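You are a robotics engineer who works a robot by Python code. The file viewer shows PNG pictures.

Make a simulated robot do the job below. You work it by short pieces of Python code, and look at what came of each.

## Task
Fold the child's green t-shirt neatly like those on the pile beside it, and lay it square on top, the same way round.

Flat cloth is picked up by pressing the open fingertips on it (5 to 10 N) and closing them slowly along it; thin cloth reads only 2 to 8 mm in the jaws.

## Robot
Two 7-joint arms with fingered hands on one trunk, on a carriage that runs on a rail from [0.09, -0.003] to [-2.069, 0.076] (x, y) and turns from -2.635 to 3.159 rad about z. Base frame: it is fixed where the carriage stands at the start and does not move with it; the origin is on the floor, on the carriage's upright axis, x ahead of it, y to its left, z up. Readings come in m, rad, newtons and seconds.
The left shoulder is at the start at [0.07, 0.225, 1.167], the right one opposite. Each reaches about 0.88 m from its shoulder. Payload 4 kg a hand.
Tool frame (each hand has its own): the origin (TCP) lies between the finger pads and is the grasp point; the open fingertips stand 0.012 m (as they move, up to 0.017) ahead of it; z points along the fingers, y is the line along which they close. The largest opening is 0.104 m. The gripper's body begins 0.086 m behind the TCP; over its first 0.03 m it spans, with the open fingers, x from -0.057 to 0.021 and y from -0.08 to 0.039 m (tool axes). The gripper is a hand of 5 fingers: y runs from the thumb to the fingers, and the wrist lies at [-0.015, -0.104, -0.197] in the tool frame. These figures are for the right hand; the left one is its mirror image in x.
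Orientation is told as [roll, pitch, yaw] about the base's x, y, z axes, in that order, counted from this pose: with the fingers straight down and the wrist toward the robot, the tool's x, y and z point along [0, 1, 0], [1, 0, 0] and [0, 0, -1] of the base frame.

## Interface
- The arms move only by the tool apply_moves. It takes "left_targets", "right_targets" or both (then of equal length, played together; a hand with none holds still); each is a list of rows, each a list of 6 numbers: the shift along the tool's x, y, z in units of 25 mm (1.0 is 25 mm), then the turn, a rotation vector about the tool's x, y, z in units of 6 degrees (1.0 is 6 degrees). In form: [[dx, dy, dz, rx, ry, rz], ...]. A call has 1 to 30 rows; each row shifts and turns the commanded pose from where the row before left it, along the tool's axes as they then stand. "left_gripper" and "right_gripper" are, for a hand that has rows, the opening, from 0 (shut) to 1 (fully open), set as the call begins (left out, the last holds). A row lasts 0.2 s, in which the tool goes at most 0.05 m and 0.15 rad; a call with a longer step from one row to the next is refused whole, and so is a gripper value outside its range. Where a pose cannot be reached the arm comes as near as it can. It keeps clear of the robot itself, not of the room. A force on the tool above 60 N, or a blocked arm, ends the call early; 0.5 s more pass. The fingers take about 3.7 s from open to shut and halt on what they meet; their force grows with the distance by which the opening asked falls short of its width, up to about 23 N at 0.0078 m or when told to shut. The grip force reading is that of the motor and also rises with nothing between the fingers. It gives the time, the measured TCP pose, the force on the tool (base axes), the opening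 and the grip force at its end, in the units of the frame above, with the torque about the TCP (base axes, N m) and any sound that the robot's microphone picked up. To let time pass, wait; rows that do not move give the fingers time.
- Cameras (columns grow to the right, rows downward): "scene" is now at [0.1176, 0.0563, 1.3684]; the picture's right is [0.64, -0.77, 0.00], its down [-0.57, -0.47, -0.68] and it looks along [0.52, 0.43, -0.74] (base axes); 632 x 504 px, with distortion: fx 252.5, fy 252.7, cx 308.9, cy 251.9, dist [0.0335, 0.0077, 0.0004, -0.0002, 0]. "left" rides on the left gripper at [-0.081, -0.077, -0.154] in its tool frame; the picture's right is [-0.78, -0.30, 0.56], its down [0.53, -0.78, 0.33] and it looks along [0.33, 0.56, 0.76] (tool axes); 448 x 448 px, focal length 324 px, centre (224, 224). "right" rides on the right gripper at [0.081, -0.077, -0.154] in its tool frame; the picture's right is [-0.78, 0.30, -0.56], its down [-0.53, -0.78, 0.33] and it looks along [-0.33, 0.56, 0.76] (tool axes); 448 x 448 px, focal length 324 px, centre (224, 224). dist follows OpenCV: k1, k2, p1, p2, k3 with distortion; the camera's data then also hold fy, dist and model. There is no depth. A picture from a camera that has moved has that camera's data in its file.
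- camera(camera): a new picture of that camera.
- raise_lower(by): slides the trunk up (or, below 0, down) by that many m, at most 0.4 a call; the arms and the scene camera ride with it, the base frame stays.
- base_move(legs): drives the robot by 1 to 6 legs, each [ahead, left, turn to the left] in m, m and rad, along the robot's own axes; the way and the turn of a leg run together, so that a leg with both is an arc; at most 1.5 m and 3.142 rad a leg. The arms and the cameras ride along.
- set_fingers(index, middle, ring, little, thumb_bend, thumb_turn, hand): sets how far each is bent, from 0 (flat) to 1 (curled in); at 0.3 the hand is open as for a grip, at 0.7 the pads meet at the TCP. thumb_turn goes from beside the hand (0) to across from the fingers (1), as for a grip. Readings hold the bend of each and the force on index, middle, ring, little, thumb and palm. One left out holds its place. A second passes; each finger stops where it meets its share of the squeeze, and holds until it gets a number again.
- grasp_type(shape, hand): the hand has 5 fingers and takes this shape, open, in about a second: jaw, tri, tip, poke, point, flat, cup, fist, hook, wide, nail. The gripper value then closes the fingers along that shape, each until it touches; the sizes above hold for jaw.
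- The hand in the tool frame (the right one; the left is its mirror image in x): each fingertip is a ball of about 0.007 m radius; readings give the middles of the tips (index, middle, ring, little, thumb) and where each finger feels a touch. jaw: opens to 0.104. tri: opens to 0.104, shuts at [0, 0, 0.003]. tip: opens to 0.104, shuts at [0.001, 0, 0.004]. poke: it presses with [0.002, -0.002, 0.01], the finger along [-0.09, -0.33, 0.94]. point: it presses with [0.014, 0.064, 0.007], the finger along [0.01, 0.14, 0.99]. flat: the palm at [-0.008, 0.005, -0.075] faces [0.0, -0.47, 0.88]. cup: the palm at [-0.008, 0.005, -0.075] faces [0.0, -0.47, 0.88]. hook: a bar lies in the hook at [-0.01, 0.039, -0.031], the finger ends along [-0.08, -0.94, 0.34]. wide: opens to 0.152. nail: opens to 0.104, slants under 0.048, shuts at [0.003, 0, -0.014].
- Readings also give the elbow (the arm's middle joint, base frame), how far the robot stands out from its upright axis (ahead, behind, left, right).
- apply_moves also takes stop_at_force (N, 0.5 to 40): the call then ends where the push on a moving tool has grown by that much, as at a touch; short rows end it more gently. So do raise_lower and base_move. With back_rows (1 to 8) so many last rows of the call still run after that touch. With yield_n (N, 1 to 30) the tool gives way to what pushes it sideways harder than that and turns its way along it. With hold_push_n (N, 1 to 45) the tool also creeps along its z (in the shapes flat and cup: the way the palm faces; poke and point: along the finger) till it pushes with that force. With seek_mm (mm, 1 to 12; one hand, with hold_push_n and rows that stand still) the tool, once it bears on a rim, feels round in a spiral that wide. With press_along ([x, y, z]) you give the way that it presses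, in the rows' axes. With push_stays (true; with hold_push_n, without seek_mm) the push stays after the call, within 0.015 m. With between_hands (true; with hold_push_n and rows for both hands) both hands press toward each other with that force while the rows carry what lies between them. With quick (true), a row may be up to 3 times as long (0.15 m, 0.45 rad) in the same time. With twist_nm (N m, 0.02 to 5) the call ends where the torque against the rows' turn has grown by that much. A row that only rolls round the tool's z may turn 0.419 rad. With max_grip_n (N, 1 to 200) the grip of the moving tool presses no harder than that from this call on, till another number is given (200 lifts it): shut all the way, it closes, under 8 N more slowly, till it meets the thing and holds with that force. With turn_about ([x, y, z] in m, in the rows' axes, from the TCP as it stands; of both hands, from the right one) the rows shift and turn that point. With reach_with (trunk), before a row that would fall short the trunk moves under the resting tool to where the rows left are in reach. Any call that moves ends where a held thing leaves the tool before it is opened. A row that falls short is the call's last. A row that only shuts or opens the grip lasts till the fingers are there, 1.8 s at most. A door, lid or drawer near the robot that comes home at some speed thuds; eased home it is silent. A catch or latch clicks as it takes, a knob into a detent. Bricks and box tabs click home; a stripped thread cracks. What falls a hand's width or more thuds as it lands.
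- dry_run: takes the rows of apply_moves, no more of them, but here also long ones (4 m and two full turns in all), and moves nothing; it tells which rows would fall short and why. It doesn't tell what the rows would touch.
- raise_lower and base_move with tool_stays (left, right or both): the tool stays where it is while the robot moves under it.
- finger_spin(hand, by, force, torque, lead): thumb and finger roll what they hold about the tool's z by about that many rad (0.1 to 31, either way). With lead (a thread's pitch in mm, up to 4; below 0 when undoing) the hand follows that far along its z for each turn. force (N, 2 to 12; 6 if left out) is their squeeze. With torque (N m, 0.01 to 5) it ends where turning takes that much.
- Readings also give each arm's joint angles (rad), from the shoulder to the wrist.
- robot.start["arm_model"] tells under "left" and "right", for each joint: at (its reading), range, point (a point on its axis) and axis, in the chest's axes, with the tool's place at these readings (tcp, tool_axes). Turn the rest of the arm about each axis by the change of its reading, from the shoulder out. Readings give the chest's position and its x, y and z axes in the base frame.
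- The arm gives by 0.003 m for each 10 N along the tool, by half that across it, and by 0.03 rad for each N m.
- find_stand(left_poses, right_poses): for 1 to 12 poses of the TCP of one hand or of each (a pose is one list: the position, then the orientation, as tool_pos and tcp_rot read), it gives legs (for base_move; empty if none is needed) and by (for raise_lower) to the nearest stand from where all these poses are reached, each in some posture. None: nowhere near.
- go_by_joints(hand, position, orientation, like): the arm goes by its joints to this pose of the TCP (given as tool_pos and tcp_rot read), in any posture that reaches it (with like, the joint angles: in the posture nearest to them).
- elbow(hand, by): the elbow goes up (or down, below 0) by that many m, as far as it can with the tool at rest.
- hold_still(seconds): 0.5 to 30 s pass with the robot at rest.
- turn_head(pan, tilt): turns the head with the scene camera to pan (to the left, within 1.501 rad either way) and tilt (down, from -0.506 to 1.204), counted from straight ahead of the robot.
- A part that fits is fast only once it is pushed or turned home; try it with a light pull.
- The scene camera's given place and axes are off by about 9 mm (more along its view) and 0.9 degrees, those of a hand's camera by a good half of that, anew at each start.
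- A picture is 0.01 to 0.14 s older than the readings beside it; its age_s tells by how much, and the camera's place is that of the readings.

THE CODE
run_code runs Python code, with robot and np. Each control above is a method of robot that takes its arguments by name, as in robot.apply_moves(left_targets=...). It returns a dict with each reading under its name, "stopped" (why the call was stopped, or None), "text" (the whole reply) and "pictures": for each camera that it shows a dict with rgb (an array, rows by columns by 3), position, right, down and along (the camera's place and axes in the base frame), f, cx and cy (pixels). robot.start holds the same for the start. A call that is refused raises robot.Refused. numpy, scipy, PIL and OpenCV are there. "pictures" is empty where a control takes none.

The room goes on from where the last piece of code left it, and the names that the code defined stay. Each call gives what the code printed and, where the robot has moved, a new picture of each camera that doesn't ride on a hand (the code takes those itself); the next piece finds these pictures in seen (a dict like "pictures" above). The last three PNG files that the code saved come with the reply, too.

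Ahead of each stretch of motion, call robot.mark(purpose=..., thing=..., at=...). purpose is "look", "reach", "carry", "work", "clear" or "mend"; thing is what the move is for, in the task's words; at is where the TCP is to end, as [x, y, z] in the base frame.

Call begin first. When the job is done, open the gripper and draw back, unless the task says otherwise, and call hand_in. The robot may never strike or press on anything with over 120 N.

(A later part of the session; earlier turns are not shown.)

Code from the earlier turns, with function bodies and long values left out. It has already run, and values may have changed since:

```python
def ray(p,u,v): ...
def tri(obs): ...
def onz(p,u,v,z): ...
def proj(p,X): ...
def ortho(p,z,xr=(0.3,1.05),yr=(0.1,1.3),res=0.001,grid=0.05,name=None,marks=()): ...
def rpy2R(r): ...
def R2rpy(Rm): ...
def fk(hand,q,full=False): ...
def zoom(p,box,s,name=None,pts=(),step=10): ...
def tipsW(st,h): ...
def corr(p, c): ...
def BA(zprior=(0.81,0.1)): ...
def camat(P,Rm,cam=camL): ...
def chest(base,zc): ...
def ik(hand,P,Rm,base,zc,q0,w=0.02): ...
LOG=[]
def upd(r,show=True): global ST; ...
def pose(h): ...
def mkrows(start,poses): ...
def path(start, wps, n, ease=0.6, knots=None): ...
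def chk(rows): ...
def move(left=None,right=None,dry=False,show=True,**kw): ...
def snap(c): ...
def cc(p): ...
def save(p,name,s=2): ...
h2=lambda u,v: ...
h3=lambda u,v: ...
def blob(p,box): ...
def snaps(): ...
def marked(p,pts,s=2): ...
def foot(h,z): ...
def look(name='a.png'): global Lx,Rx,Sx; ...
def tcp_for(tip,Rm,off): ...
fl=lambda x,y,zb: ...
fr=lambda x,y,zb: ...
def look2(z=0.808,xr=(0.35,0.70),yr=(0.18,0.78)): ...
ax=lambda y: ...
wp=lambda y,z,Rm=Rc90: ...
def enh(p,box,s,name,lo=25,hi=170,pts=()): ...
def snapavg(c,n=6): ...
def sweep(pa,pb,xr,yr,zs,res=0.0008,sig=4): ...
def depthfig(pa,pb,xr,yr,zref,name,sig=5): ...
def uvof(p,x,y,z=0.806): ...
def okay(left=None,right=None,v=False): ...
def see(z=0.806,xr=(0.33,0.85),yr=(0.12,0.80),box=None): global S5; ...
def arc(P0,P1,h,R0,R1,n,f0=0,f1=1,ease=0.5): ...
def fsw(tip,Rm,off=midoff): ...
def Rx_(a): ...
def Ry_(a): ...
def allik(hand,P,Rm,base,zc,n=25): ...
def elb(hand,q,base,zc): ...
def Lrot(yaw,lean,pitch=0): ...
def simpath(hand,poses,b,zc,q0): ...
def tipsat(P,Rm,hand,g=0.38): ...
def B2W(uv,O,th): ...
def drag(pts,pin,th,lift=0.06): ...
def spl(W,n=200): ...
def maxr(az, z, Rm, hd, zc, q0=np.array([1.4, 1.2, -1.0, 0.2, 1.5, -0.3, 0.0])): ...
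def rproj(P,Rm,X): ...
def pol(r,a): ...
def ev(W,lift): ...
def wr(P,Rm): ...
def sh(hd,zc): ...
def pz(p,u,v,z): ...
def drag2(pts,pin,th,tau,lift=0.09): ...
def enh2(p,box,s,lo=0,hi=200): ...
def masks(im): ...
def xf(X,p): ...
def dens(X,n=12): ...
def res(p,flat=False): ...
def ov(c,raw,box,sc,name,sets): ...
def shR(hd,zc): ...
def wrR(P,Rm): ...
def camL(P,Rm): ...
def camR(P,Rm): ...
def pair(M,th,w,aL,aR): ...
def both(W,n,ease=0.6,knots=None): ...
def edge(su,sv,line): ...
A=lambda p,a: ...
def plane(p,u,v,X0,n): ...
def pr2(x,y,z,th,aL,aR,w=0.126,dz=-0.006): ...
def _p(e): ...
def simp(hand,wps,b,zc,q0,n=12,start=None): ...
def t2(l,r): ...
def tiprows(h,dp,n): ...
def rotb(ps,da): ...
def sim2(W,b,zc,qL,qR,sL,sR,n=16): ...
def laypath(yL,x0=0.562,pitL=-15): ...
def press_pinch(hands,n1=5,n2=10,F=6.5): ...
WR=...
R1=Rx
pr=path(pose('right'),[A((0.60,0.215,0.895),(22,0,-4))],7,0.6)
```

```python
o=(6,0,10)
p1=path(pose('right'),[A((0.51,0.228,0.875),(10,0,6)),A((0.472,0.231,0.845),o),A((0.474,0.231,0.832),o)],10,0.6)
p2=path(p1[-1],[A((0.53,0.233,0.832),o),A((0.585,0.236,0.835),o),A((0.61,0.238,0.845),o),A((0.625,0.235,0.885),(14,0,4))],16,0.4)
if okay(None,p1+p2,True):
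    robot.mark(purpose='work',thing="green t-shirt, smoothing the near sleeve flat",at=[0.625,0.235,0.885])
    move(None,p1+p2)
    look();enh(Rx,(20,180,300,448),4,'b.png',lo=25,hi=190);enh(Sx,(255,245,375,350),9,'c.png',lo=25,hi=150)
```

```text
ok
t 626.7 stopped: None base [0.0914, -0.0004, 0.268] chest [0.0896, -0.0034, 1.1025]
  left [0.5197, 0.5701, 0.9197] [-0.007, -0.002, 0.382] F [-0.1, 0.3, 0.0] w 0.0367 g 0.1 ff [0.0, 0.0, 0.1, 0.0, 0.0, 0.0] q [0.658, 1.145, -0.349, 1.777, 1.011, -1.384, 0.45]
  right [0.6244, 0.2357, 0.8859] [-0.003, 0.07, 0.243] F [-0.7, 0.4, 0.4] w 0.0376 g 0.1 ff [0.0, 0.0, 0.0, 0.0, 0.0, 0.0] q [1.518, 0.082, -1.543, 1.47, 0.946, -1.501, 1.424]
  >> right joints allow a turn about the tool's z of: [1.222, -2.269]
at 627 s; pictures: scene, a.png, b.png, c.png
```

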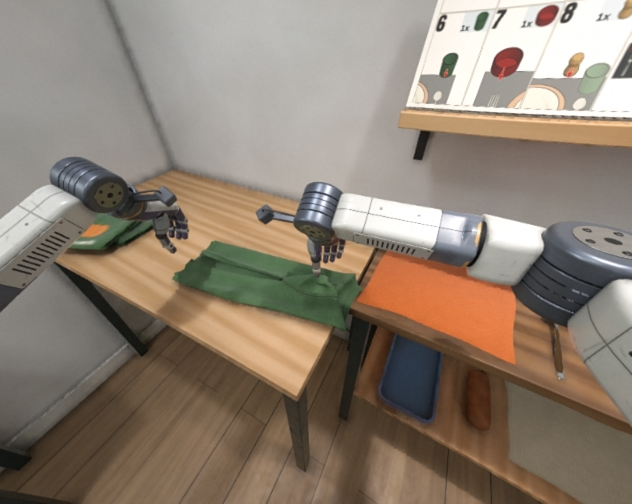

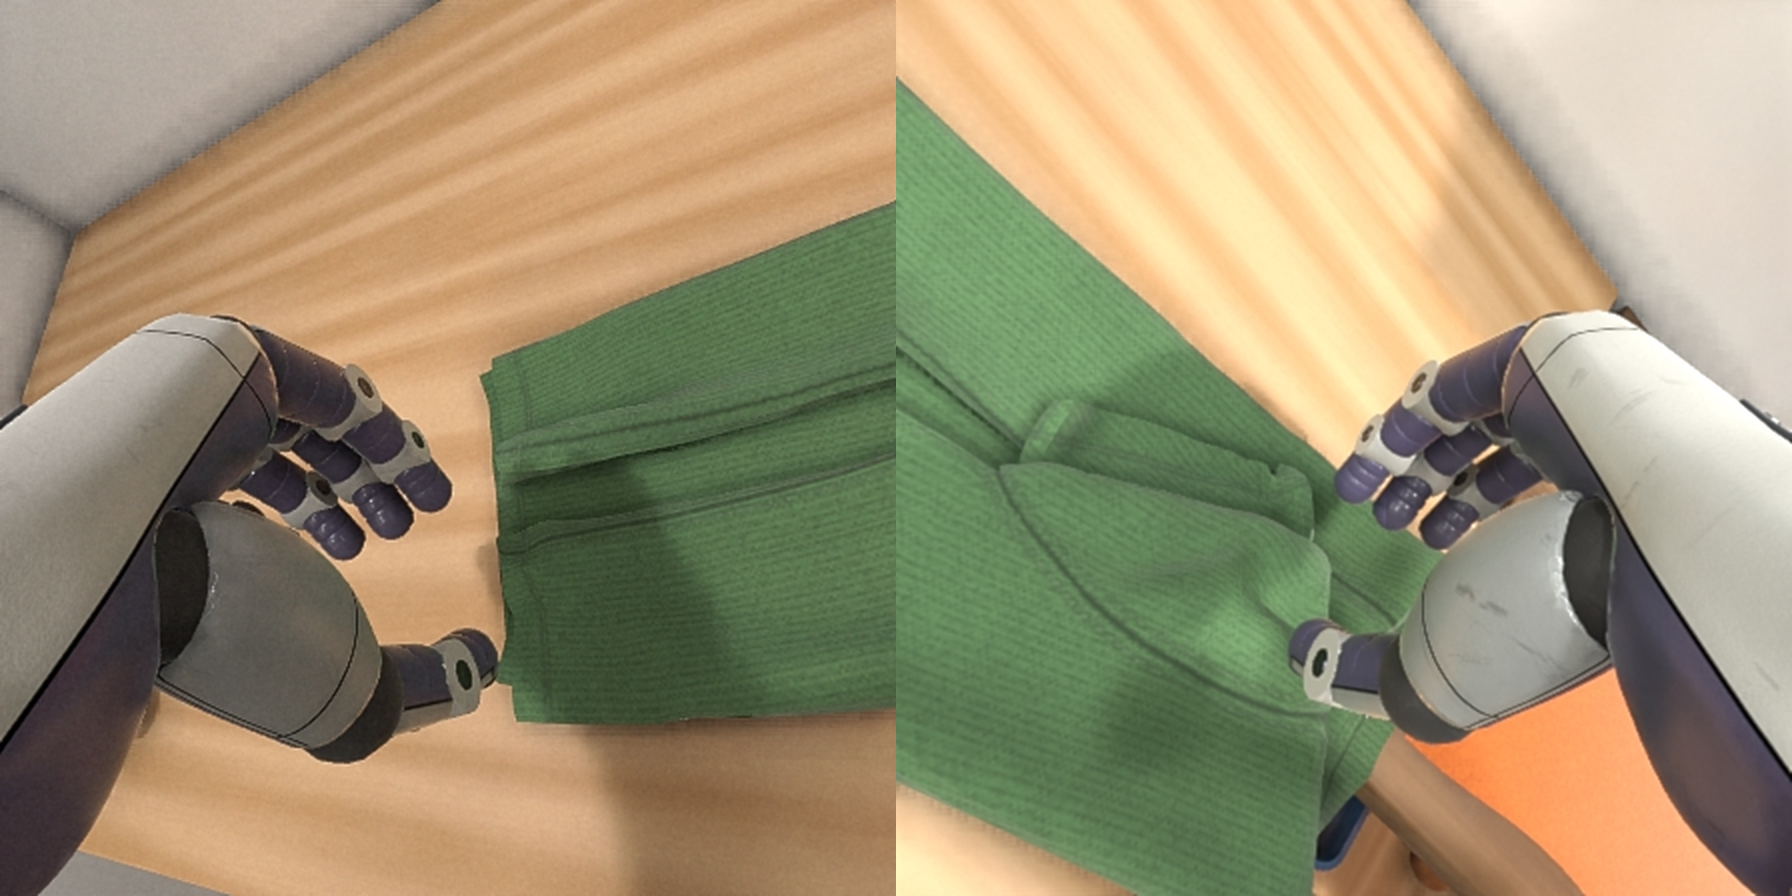

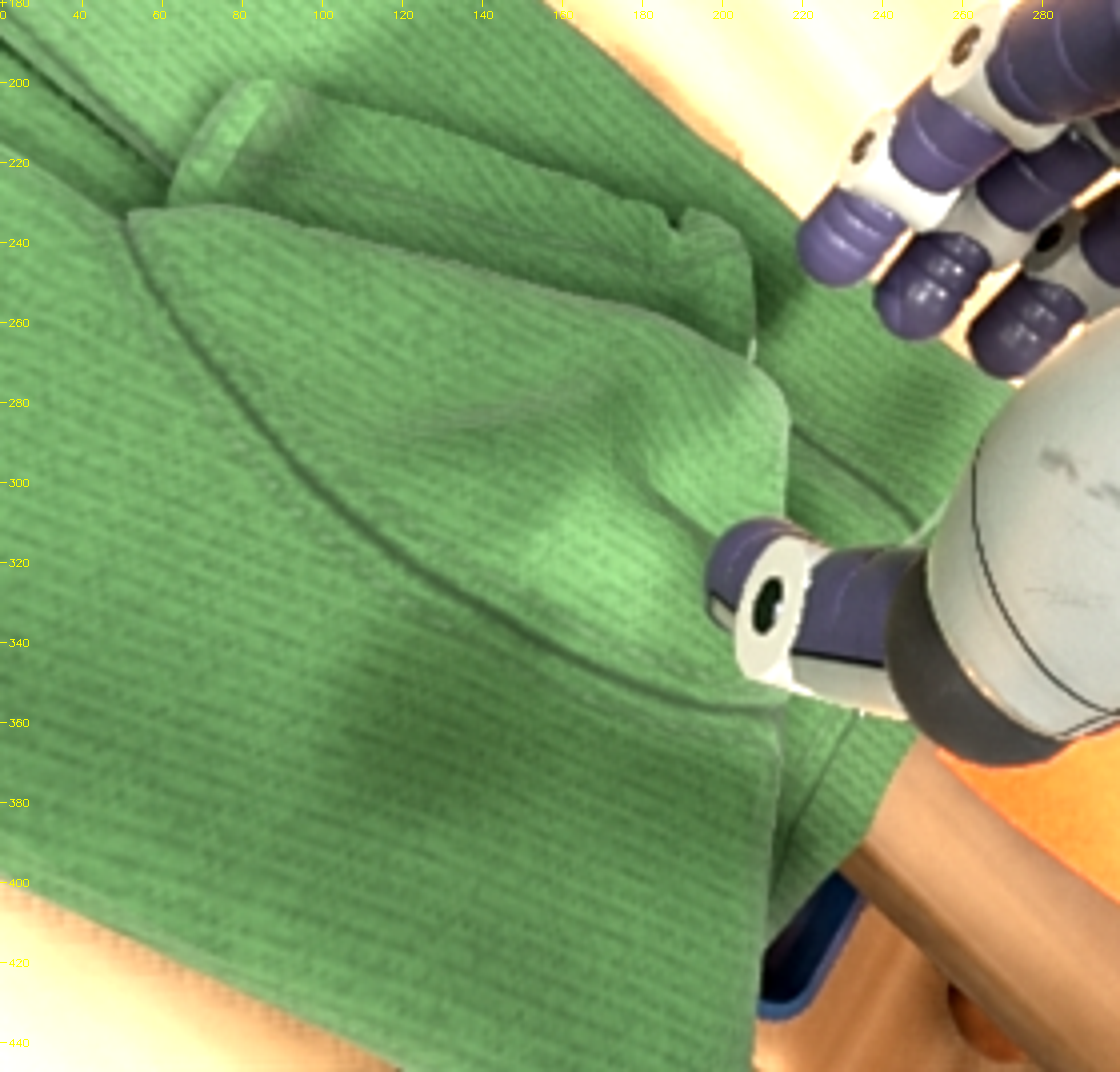

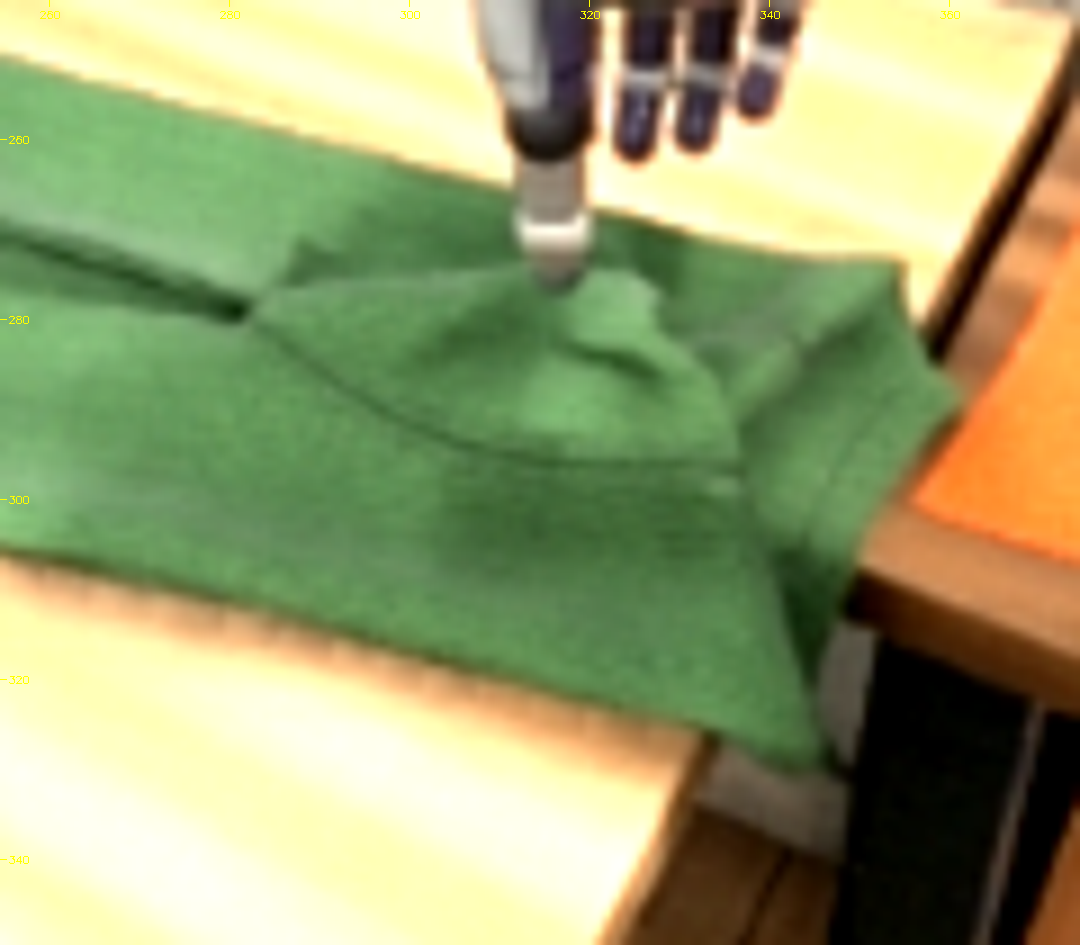

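```python
for n,u,v,z in [('far',900,78,0.81),('far',1130,280,0.81),('far',1330,462,0.81),('near',900,780,0.807),('near',1130,893,0.807),('seam',1330,712,0.82),('armpit',1000,465,0.815),('slv',1260,510,0.825),('collar',1390,745,0.803)]:
    print(n,np.round(pz(Rx,(u-896)/2,v/2,z),3))
for n,u,v,z in [('near',516,720,0.806),('near',893,710,0.806),('far',893,203,0.809),('far',492,357,0.809)]:
    print(n,np.round(pz(Lx,u/2,v/2,z),3))
ortho(Sx,0.808,xr=(0.42,0.76),yr=(0.08,0.68),res=0.0005,name='c.png');
```

```text
far [0.678 0.453 0.81 ]
far [0.689 0.351 0.81 ]
far [0.698 0.239 0.81 ]
near [0.52  0.278 0.807]
near [0.532 0.202 0.807]
seam [0.613 0.181 0.82 ]
armpit [0.6   0.327 0.815]
slv [0.65  0.253 0.825]
collar [0.625 0.14  0.803]
near [0.48  0.609 0.806]
near [0.485 0.472 0.806]
far [0.675 0.431 0.809]
far [0.662 0.618 0.809]
at 627 s; pictures: c.png
```

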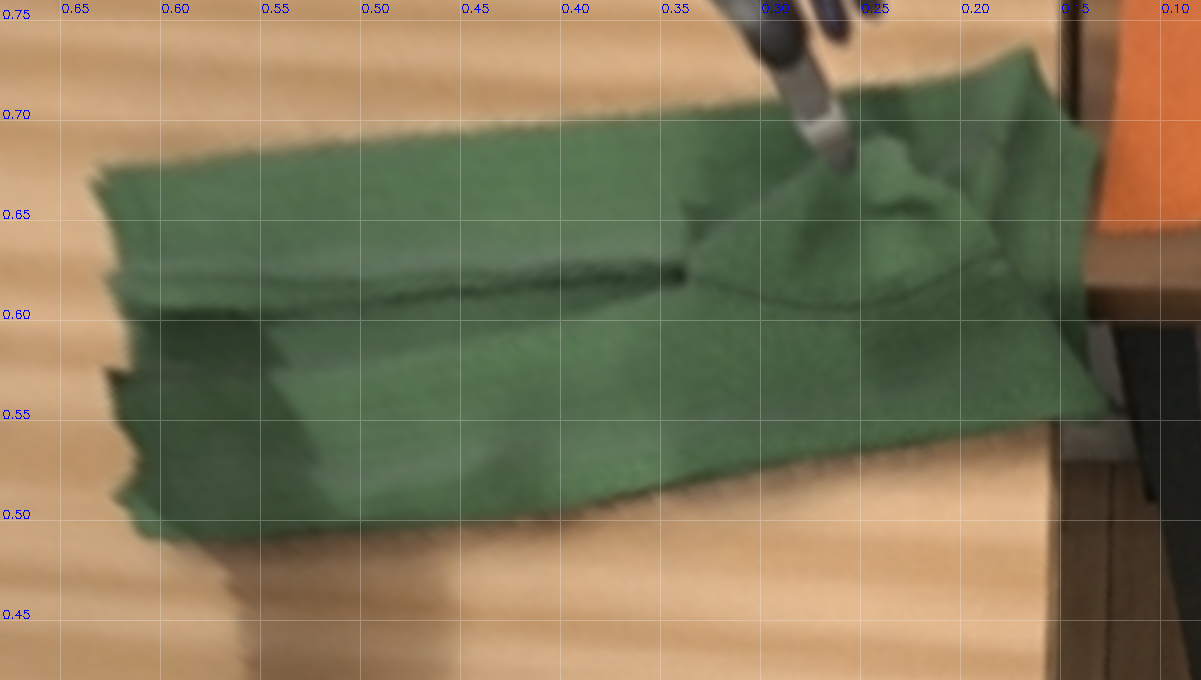

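```python
o=(6,0,10)
p1=path(pose('right'),[A((0.58,0.226,0.858),(8,0,9)),A((0.568,0.224,0.8245),o)],7,0.6)
p2=path(p1[-1],[A((0.548,0.223,0.8228),o),A((0.528,0.222,0.8225),o)],8,0.5)
p3=path(p2[-1],[A((0.528,0.222,0.85),o),A((0.57,0.24,0.895),(20,0,2))],8,0.6)
if okay(None,p1+p2+p3,True):
    robot.mark(purpose='work',thing="green t-shirt, evening out the near fold",at=[0.528,0.222,0.8225])
    move(None,p1+p2);move(None,p3)
    look();ortho(Sx,0.808,xr=(0.42,0.76),yr=(0.08,0.68),res=0.0005,name='c.png');
```

```text
ok
t 630.1 stopped: None base [0.0914, -0.0004, 0.268] chest [0.0897, -0.0033, 1.1031]
  left [0.5198, 0.5702, 0.9197] [-0.007, -0.002, 0.382] F [0.2, 0.3, 0.1] w 0.0367 g 0.1 ff [0.0, 0.0, 0.0, 0.0, 0.1, 0.0] q [0.656, 1.145, -0.349, 1.778, 1.011, -1.382, 0.45]
  right [0.5288, 0.222, 0.8215] [-0.002, 0.174, 0.105] F [-0.5, 0.5, 0.9] w 0.0376 g 0.0 ff [0.1, 0.0, 0.0, 0.0, 0.0, 0.0] q [1.403, 0.047, -1.602, 1.653, 0.937, -1.641, 1.759]
  >> right joints allow a turn about the tool's z of: [1.396, -3.316]
t 632.2 stopped: None base [0.0914, -0.0004, 0.268] chest [0.0896, -0.0031, 1.1024]
  left [0.5197, 0.5704, 0.9196] [-0.007, -0.002, 0.382] F [0.1, 0.3, 0.1] w 0.0367 g 0.0 ff [0.1, 0.0, 0.1, 0.0, 0.0, 0.1] q [0.658, 1.145, -0.349, 1.778, 1.011, -1.384, 0.45]
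  right [0.57, 0.2403, 0.8954] [0.002, 0.033, 0.342] F [-0.9, 0.5, 0.7] w 0.0376 g 0.0 ff [0.1, 0.0, 0.0, 0.1, 0.1, 0.1] q [1.536, 0.084, -1.552, 1.655, 0.927, -1.538, 1.496]
  >> right joints allow a turn about the tool's z of: [1.396, -2.793]
at 632 s; pictures: scene, a.png, c.png
```

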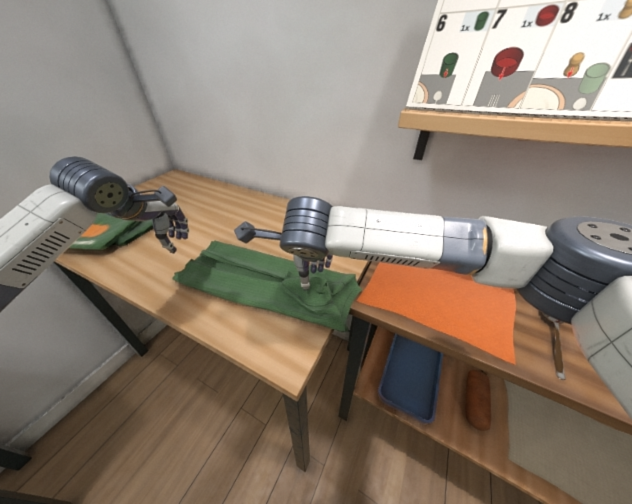

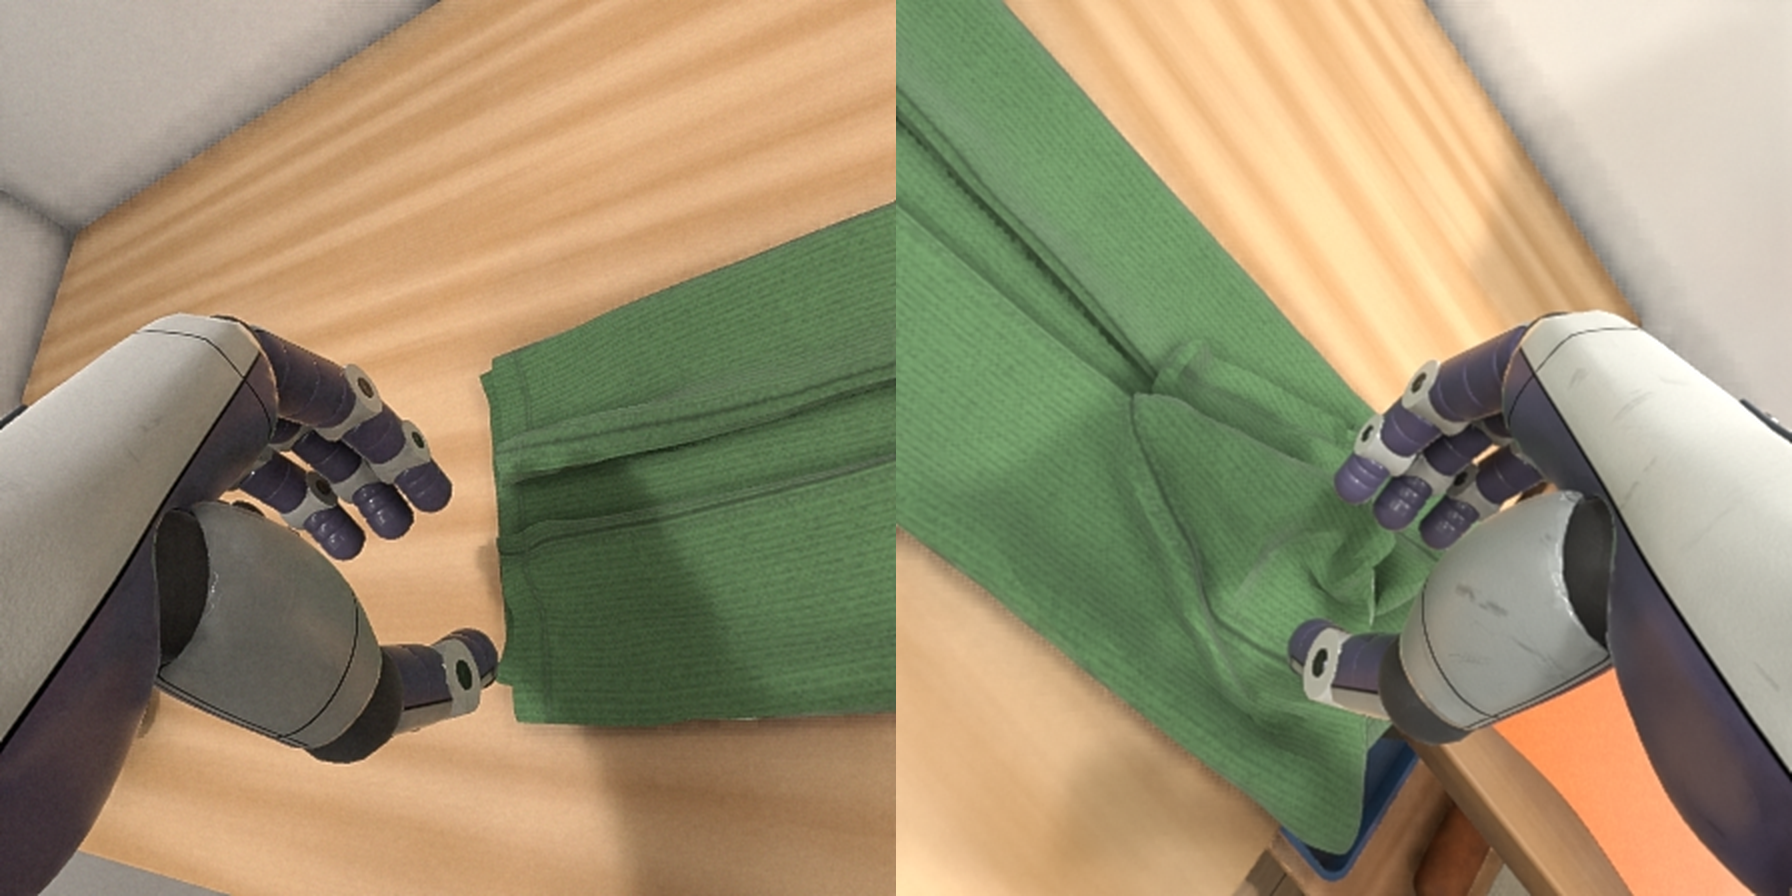

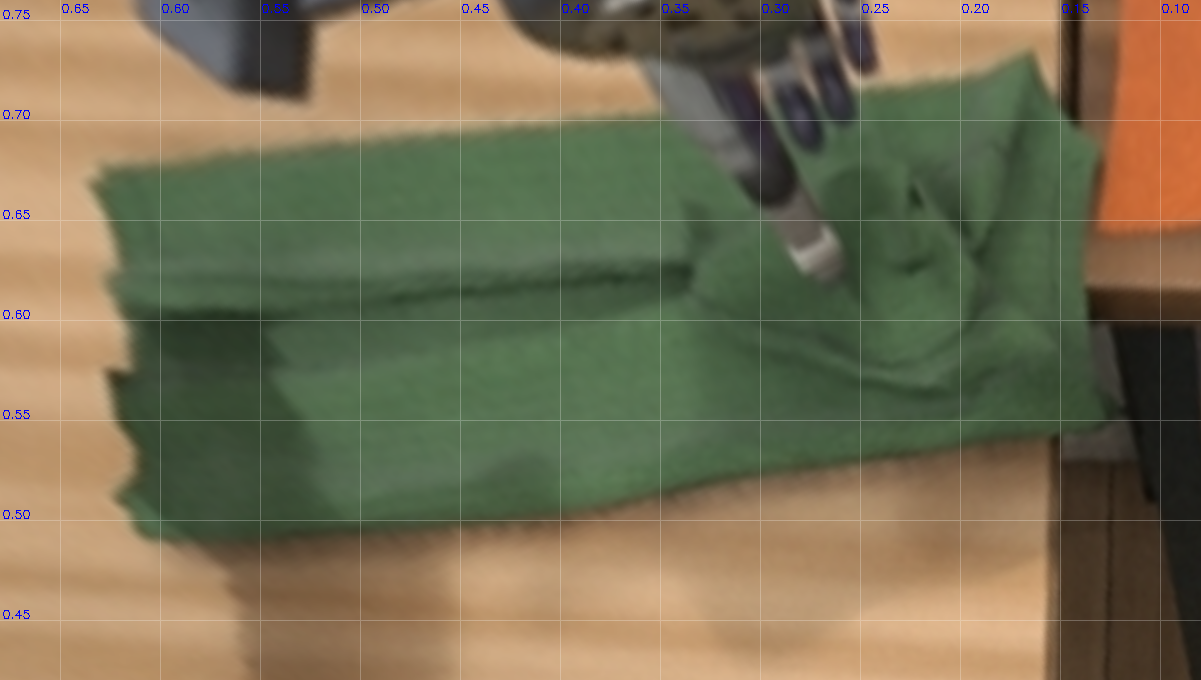

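```python
pr=path(pose('right'),[A((0.625,0.385,0.925),(62,0,-6))],9,0.6)
pl=path(pose('left'),[A((0.495,0.575,0.90),(45,0,-6))],9,0.6)
if okay(pl,pr,True):
    robot.mark(purpose='reach',thing="green t-shirt, hem corners",at=[0.64,0.605,0.82])
    move(pl,pr,show=False)
    r=robot.base_move(legs=[[0,0,0.78]],tool_stays='both');LOG.append(r);upd(r)
    look();ortho(Sx,0.808,xr=(0.42,0.76),yr=(0.08,0.68),res=0.0005,name='c.png');
```

```text
ok
t 641.5 stopped: None base [0.0897, -0.0045, 1.045] chest [0.0896, -0.0033, 1.1035]
  left [0.4917, 0.5773, 0.8998] [0.005, -0.103, 0.791] F [-0.4, 0.3, -0.1] w 0.0367 g 0.1 ff [0.0, 0.1, 0.0, 0.0, 0.0, 0.0] q [1.162, 0.01, -0.911, 1.183, 0.464, -1.332, 0.606]
  right [0.6222, 0.3871, 0.9248] [0.003, -0.101, 1.091] F [-1.3, -0.1, 0.7] w 0.0376 g 0.2 ff [0.0, 0.0, 0.1, 0.0, 0.0, 0.0] q [1.48, 1.061, -1.436, 1.904, 0.981, -1.131, 0.911]
at 642 s; pictures: scene, a.png, c.png
```

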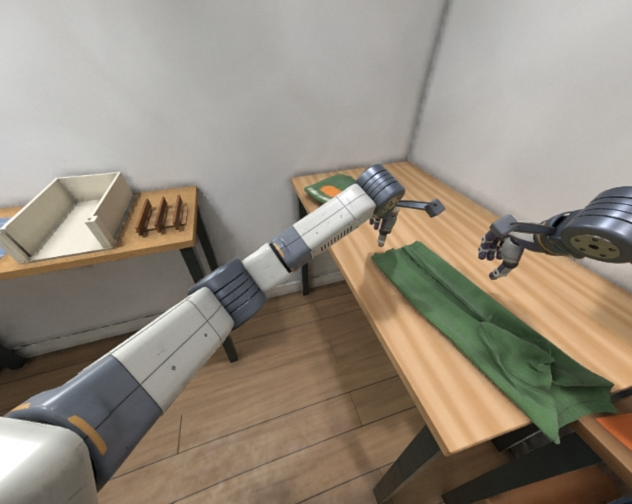

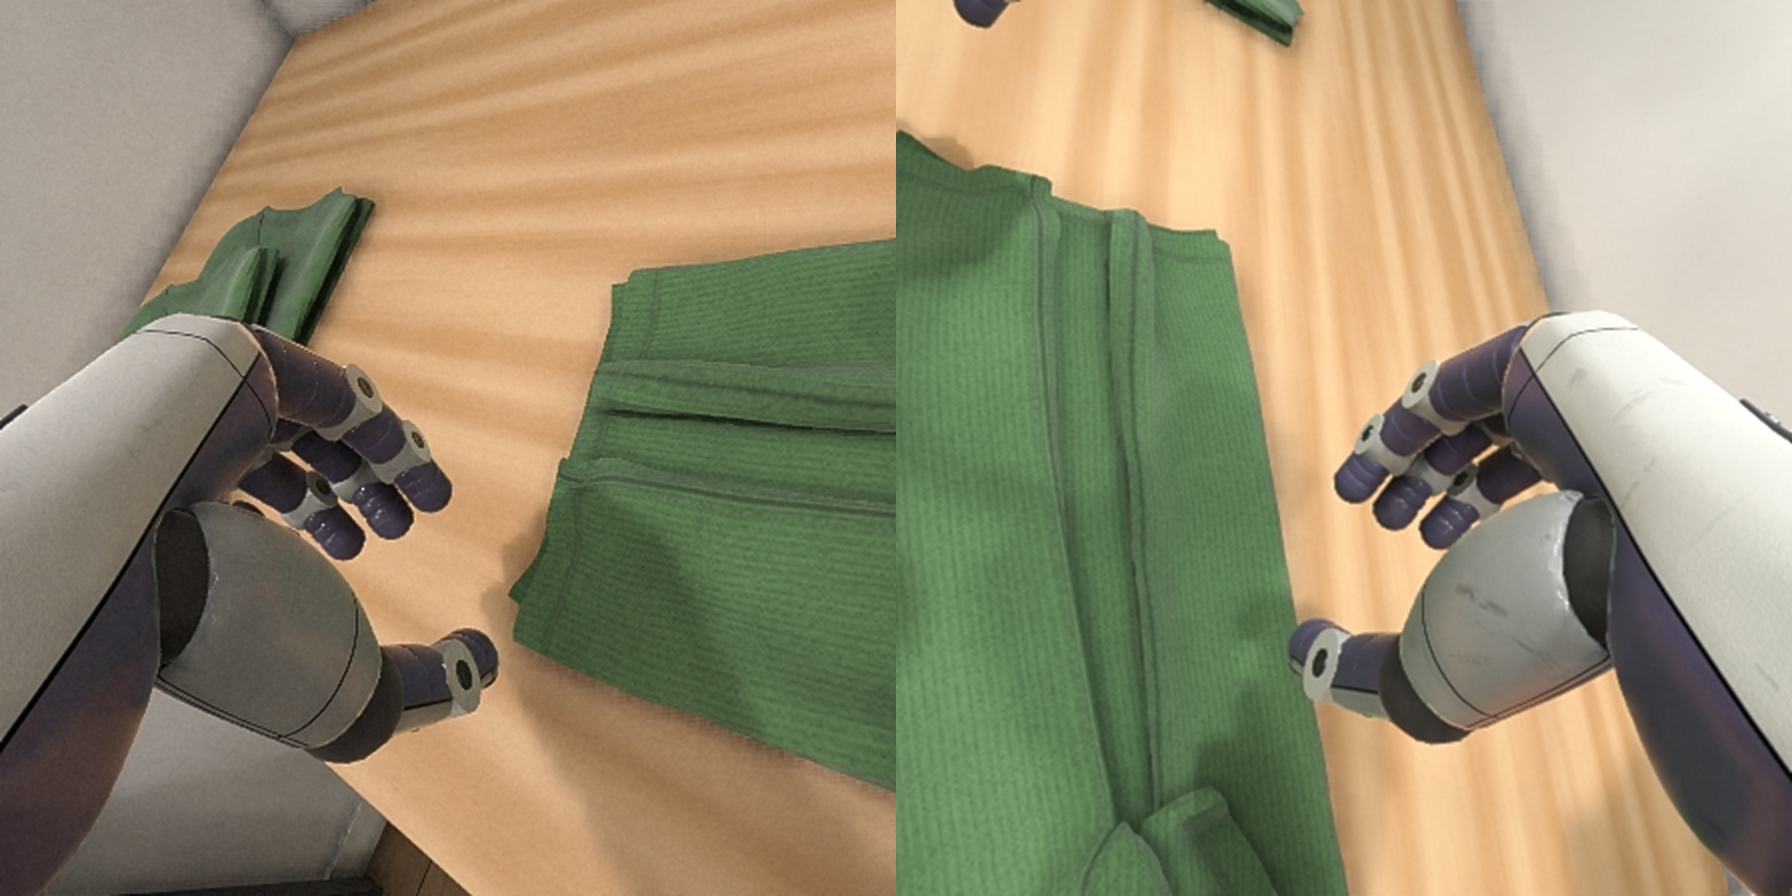

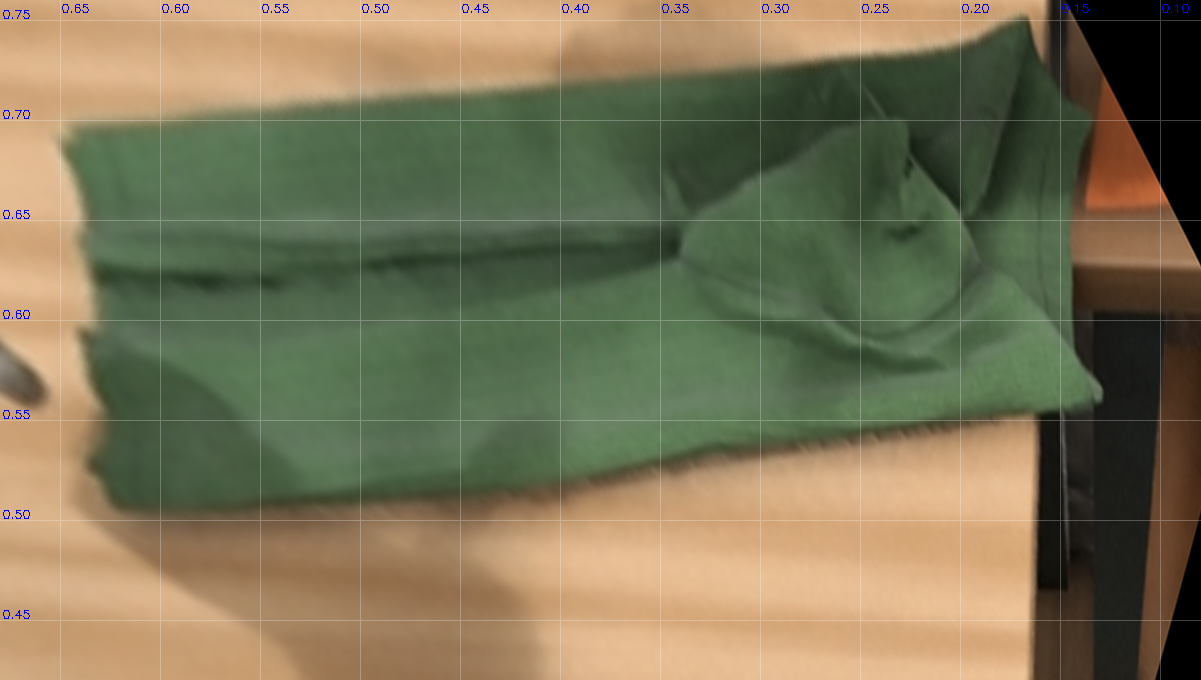

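```python
for u,v in [(515,640),(510,597),(540,545),(560,460),(600,365),(613,285),(632,270)]:
    print(np.round(pz(Lx,u/2,v/2,0.805),3)[:2],end=' ')
print()
for u,v in [(900,130),(970,168),(1050,180),(1130,210),(1215,232),(1228,248)]:
    print(np.round(pz(Rx,(u-896)/2,v/2,0.805),3)[:2],end=' ')
print()
LP=A((0.511,0.606,0.815),(62,-3,2));RPp=A((0.637,0.608,0.815),(80,0,2))
Lh=A((0.511,0.608,0.826),(55,-27,-6))
WL=[LP,Lh,Lh,A((0.511,0.625,0.83),(52,-22,-10)),A((0.517,0.56,0.91),(48,-18,-12)),A((0.528,0.41,0.955),(40,-14,-16)),A((0.54,0.26,0.905),(34,-10,-20)),A((0.546,0.197,0.842),(30,-8,-22))]
R0=pose('right')
WR=[R0,R0,RPp,A((0.637,0.627,0.83),(80,4,-14)),A((0.643,0.565,0.91),(82,12,-14)),A((0.654,0.418,0.955),(84,18,-16)),A((0.666,0.27,0.905),(86,20,-20)),A((0.672,0.208,0.842),(86,20,-22))]
okay(WL,WR,True)
print([round(np.linalg.norm(camL(*a)-camR(*b)),3) for a,b in zip(WL,WR)])
print([np.round(wrR(*b),2) for b in WR[3:]])
```

```text
[0.478 0.609] [0.494 0.619] [0.52  0.614] [0.56 0.62] [0.61  0.618] [0.654 0.628] [0.663 0.621] 
[0.5   0.623] [0.529 0.614] [0.564 0.624] [0.606 0.623] [0.657 0.629] [0.665 0.62 ] 
Traceback (most recent call last):
  File "code231", line 11, in <module>
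    WR=[R0,R0,RPp,A((0.637,0.627,0.83),(80,4,-14)),A((0.643,0.565,0.91),(82,12,-14)),A((0.654,0.418,0.955),(84,18,-16)),A((0.666,0.27,0.905),(86,20,-20)),A((0.672,0.208,0.842),(86,20,-22))]
                  ~^^^^^^^^^^^^^^^^^^^^^^^^^^^^^^^
  File "code179", line 1, in <lambda>
    A=lambda p,a:(np.array(p,float),Lrot(*d2r(a)))
                                    ~~~~^^^^^^^^^
  File "code107", line 1, in Lrot
    def Lrot(yaw,lean,pitch=0): return rpy2R((0,0,yaw))@np.eye(3) if False else Rot.from_rotvec(-lean*np.array([np.cos(yaw+np.pi),np.sin(yaw+np.pi),0])).as_matrix()@rpy2R((0,pitch,yaw))
                                                                                                                                                                     ~~~~~^^^^^^^^^^^^^^^
  File "code5", line 6, in rpy2R
    def rpy2R(r): return Rot.from_euler('xyz',r).as_matrix()@R0
                         ~~~~~~~~~~~~~~~~~~~~~~~~~~~~~~~~~~~^~~
ValueError: setting an array element with a sequence. The requested array has an inhomogeneous shape after 2 dimensions. The detected shape was (2, 3) + inhomogeneous part.
at 642 s; pictures: none, as the robot has not moved
```

```python
Rnow=R0
R0=np.array([[0,1,0],[1,0,0],[0,0,-1.]])
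print(np.allclose(pose('right')[1],Rnow[1]))
WR=[Rnow,Rnow,RPp,A((0.637,0.627,0.83),(80,4,-14)),A((0.643,0.565,0.91),(82,12,-14)),A((0.654,0.418,0.955),(84,18,-16)),A((0.666,0.27,0.905),(86,20,-20)),A((0.672,0.208,0.842),(86,20,-22))]
okay(WL,WR,True)
print([round(np.linalg.norm(camL(*a)-camR(*b)),3) for a,b in zip(WL,WR)])
print([np.round(wrR(*b),2) for b in WR[3:]])
```

```text
True
    ok
[np.float64(0.194), np.float64(0.207), np.float64(0.087), np.float64(0.084), np.float64(0.105), np.float64(0.135), np.float64(0.153), np.float64(0.16)]
[array([0.64, 0.48, 0.99]), array([0.67, 0.41, 1.07]), array([0.7 , 0.26, 1.1 ]), array([0.72, 0.1 , 1.04]), array([0.72, 0.03, 0.97])]
at 642 s; pictures: scene
```

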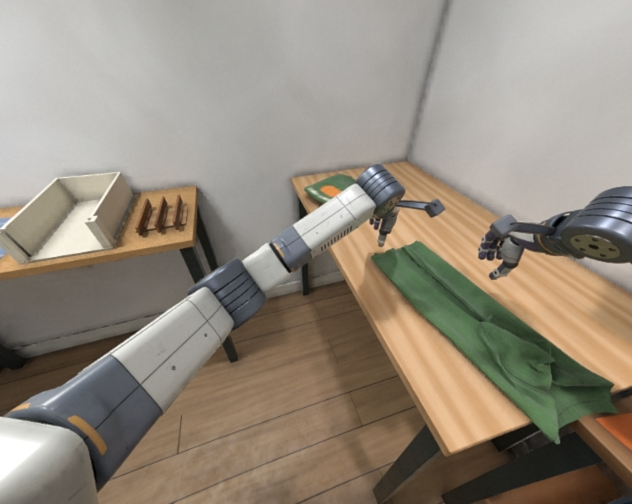

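```python
pl=path(pose('left'),[A((0.509,0.604,0.85),(60,-3,1)),A((0.511,0.606,0.818),(62,-2,3))],9,0.6)
pr=path(pose('right'),[A((0.645,0.48,0.90),(76,6,-4))],9,0.6)
print(min(np.linalg.norm(camL(*a)-camR(*b)) for a,b in zip(pl,pr)))
if okay(pl,pr,True):
    robot.mark(purpose='reach',thing="green t-shirt, near hem corner",at=[0.511,0.606,0.815])
    move(pl,pr,show=False)
    press_pinch(['left'])
    look()
```

```text
0.11722425999859577
    ok
t 645.3 stopped: None base [0.0897, -0.0045, 1.045] chest [0.0891, -0.0039, 1.1038]
  left [0.5108, 0.6057, 0.8132] [-0.038, 0.045, 1.077] F [-0.5, 1.3, 6.7] w 0.0381 g 0.0 ff [0.0, 2.6, 0.0, 0.1, 0.0, 0.0] q [1.316, -0.131, -1.279, 0.649, 0.735, -1.122, 0.887]
  right [0.6447, 0.4795, 0.9004] [0.106, -0.075, 1.314] F [-1.1, -0.3, 0.9] w 0.0376 g 0.2 ff [0.0, 0.0, 0.0, 0.0, 0.1, 0.1] q [1.433, 0.834, -1.408, 1.417, 1.318, -0.902, 0.391]
  >> left joints allow a turn about the tool's z of: [0.873, -0.349]
t 649.0 stopped: None base [0.0897, -0.0045, 1.045] chest [0.089, -0.0042, 1.1038]
  left [0.5116, 0.6042, 0.8132] [-0.04, 0.047, 1.075] F [-0.9, -0.9, 6.4] w 0.0 g 23.4 ff [0.0, 0.1, 0.1, 0.0, 0.1, 0.1] q [1.316, -0.133, -1.278, 0.651, 0.735, -1.122, 0.888]
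  right [0.6446, 0.4793, 0.9007] [0.106, -0.075, 1.314] F [-1.1, -0.4, 0.8] w 0.0376 g 0.1 ff [0.0, 0.0, 0.0, 0.0, 0.0, 0.0] q [1.433, 0.834, -1.408, 1.417, 1.318, -0.904, 0.391]
  >> left joints allow a turn about the tool's z of: [0.873, -0.349]
at 649 s; pictures: scene, a.png
```

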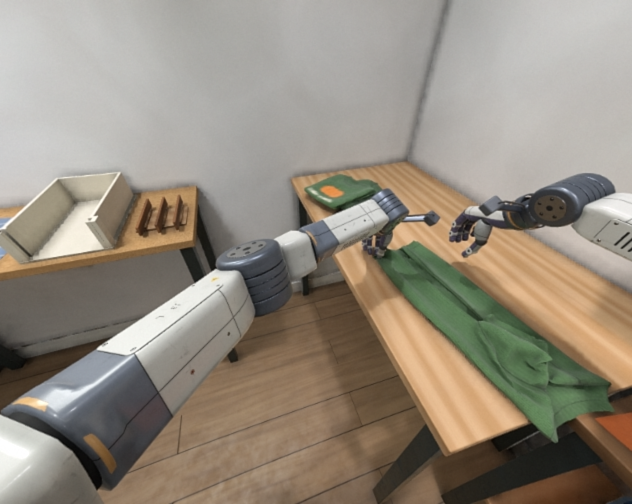

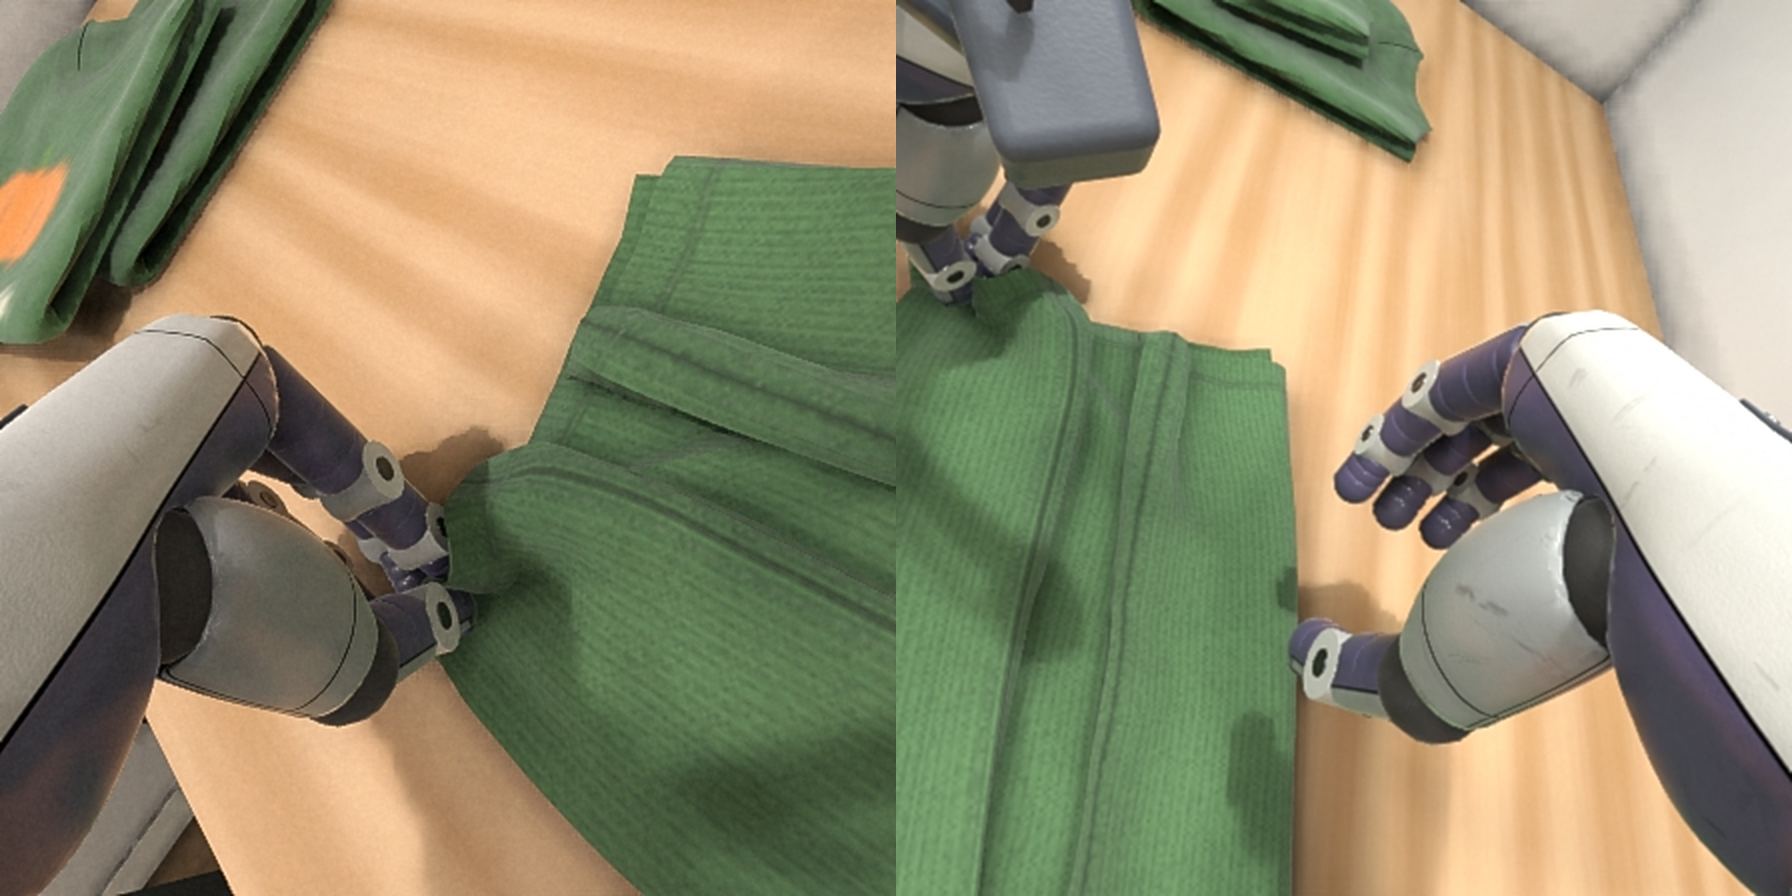

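```python
for u,v in [(1090,322),(1150,333),(1190,348),(1272,348),(1283,368),(1297,600)]:
    print(np.round(pz(Rx,(u-896)/2,v/2,0.805),3)[:2],end=' ')
print()
for u,v in [(583,320),(636,176),(673,157)]:
    print(np.round(pz(Lx,u/2,v/2,0.805),3)[:2],end=' ')
```

```text
[0.56  0.609] [0.587 0.615] [0.606 0.615] [0.648 0.634] [0.656 0.624] [0.675 0.502] 
[0.596 0.618] [0.646 0.631] [0.655 0.623]
at 649 s; pictures: none, as the robot has not moved
```

```python
Lh=A((0.508,0.606,0.824+0.005),(55,-27,-6))
pl=path(pose('left'),[A((0.511,0.605,0.824),(60,-8,0)),Lh],6,0.6);pl+=[pl[-1]]*6
pr=path(pose('right'),[A((0.640,0.56,0.875),(78,4,-3)),A((0.631,0.606,0.845),(80,1,1)),A((0.630,0.609,0.818),(80,0,3))],12,0.6,[0,0.5,0.8,1])
print(np.round([np.linalg.norm(camL(*a)-camR(*b)) for a,b in zip(pl,pr)],3))
if okay(pl,pr,True):
    robot.mark(purpose='reach',thing="green t-shirt, far hem corner",at=[0.63,0.609,0.815])
    move(pl,pr)
    press_pinch(['right'])
    look()
```

```text
[0.12  0.111 0.108 0.108 0.108 0.106 0.094 0.086 0.084 0.083 0.084 0.086]
    ok
t 651.9 stopped: None base [0.0897, -0.0045, 1.045] chest [0.0895, -0.0032, 1.1039]
  left [0.5068, 0.6075, 0.8252] [-0.468, -0.092, 1.009] F [-0.4, -0.3, 0.1] w 0.0 g 22.8 ff [0.0, 0.0, 0.0, 0.0, 0.0, 0.0] q [1.173, 0.171, -1.203, 1.047, 0.817, -0.792, 0.997]
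  right [0.6294, 0.6095, 0.8162] [0.0, 0.061, 1.403] F [-1.1, -0.1, 0.8] w 0.0376 g 0.1 ff [0.0, 0.0, 0.1, 0.1, 0.1, 0.0] q [1.401, 0.168, -1.361, 0.405, 1.426, -0.908, -0.157]
  >> left joints allow a turn about the tool's z of: [0.349, -1.222]
  >> right joints allow a turn about the tool's z of: [0.873, 0.0]
t 653.0 stopped: None base [0.0897, -0.0045, 1.045] chest [0.0892, -0.004, 1.104]
  left [0.5066, 0.6069, 0.8256] [-0.468, -0.092, 1.009] F [-0.5, -0.1, 0.1] w 0.0 g 23.0 ff [0.0, 0.0, 0.0, 0.0, 0.0, 0.0] q [1.173, 0.171, -1.203, 1.047, 0.817, -0.791, 0.997]
  right [0.6296, 0.609, 0.8132] [-0.002, 0.058, 1.402] F [-0.6, -0.1, 5.7] w 0.0378 g 0.1 ff [1.9, 0.6, 0.0, 0.1, 0.0, 0.0] q [1.395, 0.169, -1.36, 0.407, 1.422, -0.899, -0.157]
  >> right joints allow a turn about the tool's z of: [0.873, 0.0]
t 657.2 stopped: None base [0.0897, -0.0045, 1.045] chest [0.0891, -0.0042, 1.1039]
  left [0.5065, 0.6068, 0.8259] [-0.468, -0.092, 1.009] F [-0.6, 0.3, 0.0] w 0.0 g 23.0 ff [0.1, 0.0, 0.1, 0.0, 0.0, 0.1] q [1.173, 0.171, -1.203, 1.047, 0.817, -0.791, 0.997]
  right [0.63, 0.608, 0.8132] [-0.004, 0.059, 1.401] F [-0.6, -1.7, 6.4] w 0.0 g 22.9 ff [0.0, 0.0, 0.1, 0.0, 0.1, 0.1] q [1.395, 0.171, -1.36, 0.408, 1.419, -0.901, -0.155]
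  >> right joints allow a turn about the tool's z of: [0.873, 0.0]
at 657 s; pictures: scene, a.png
```

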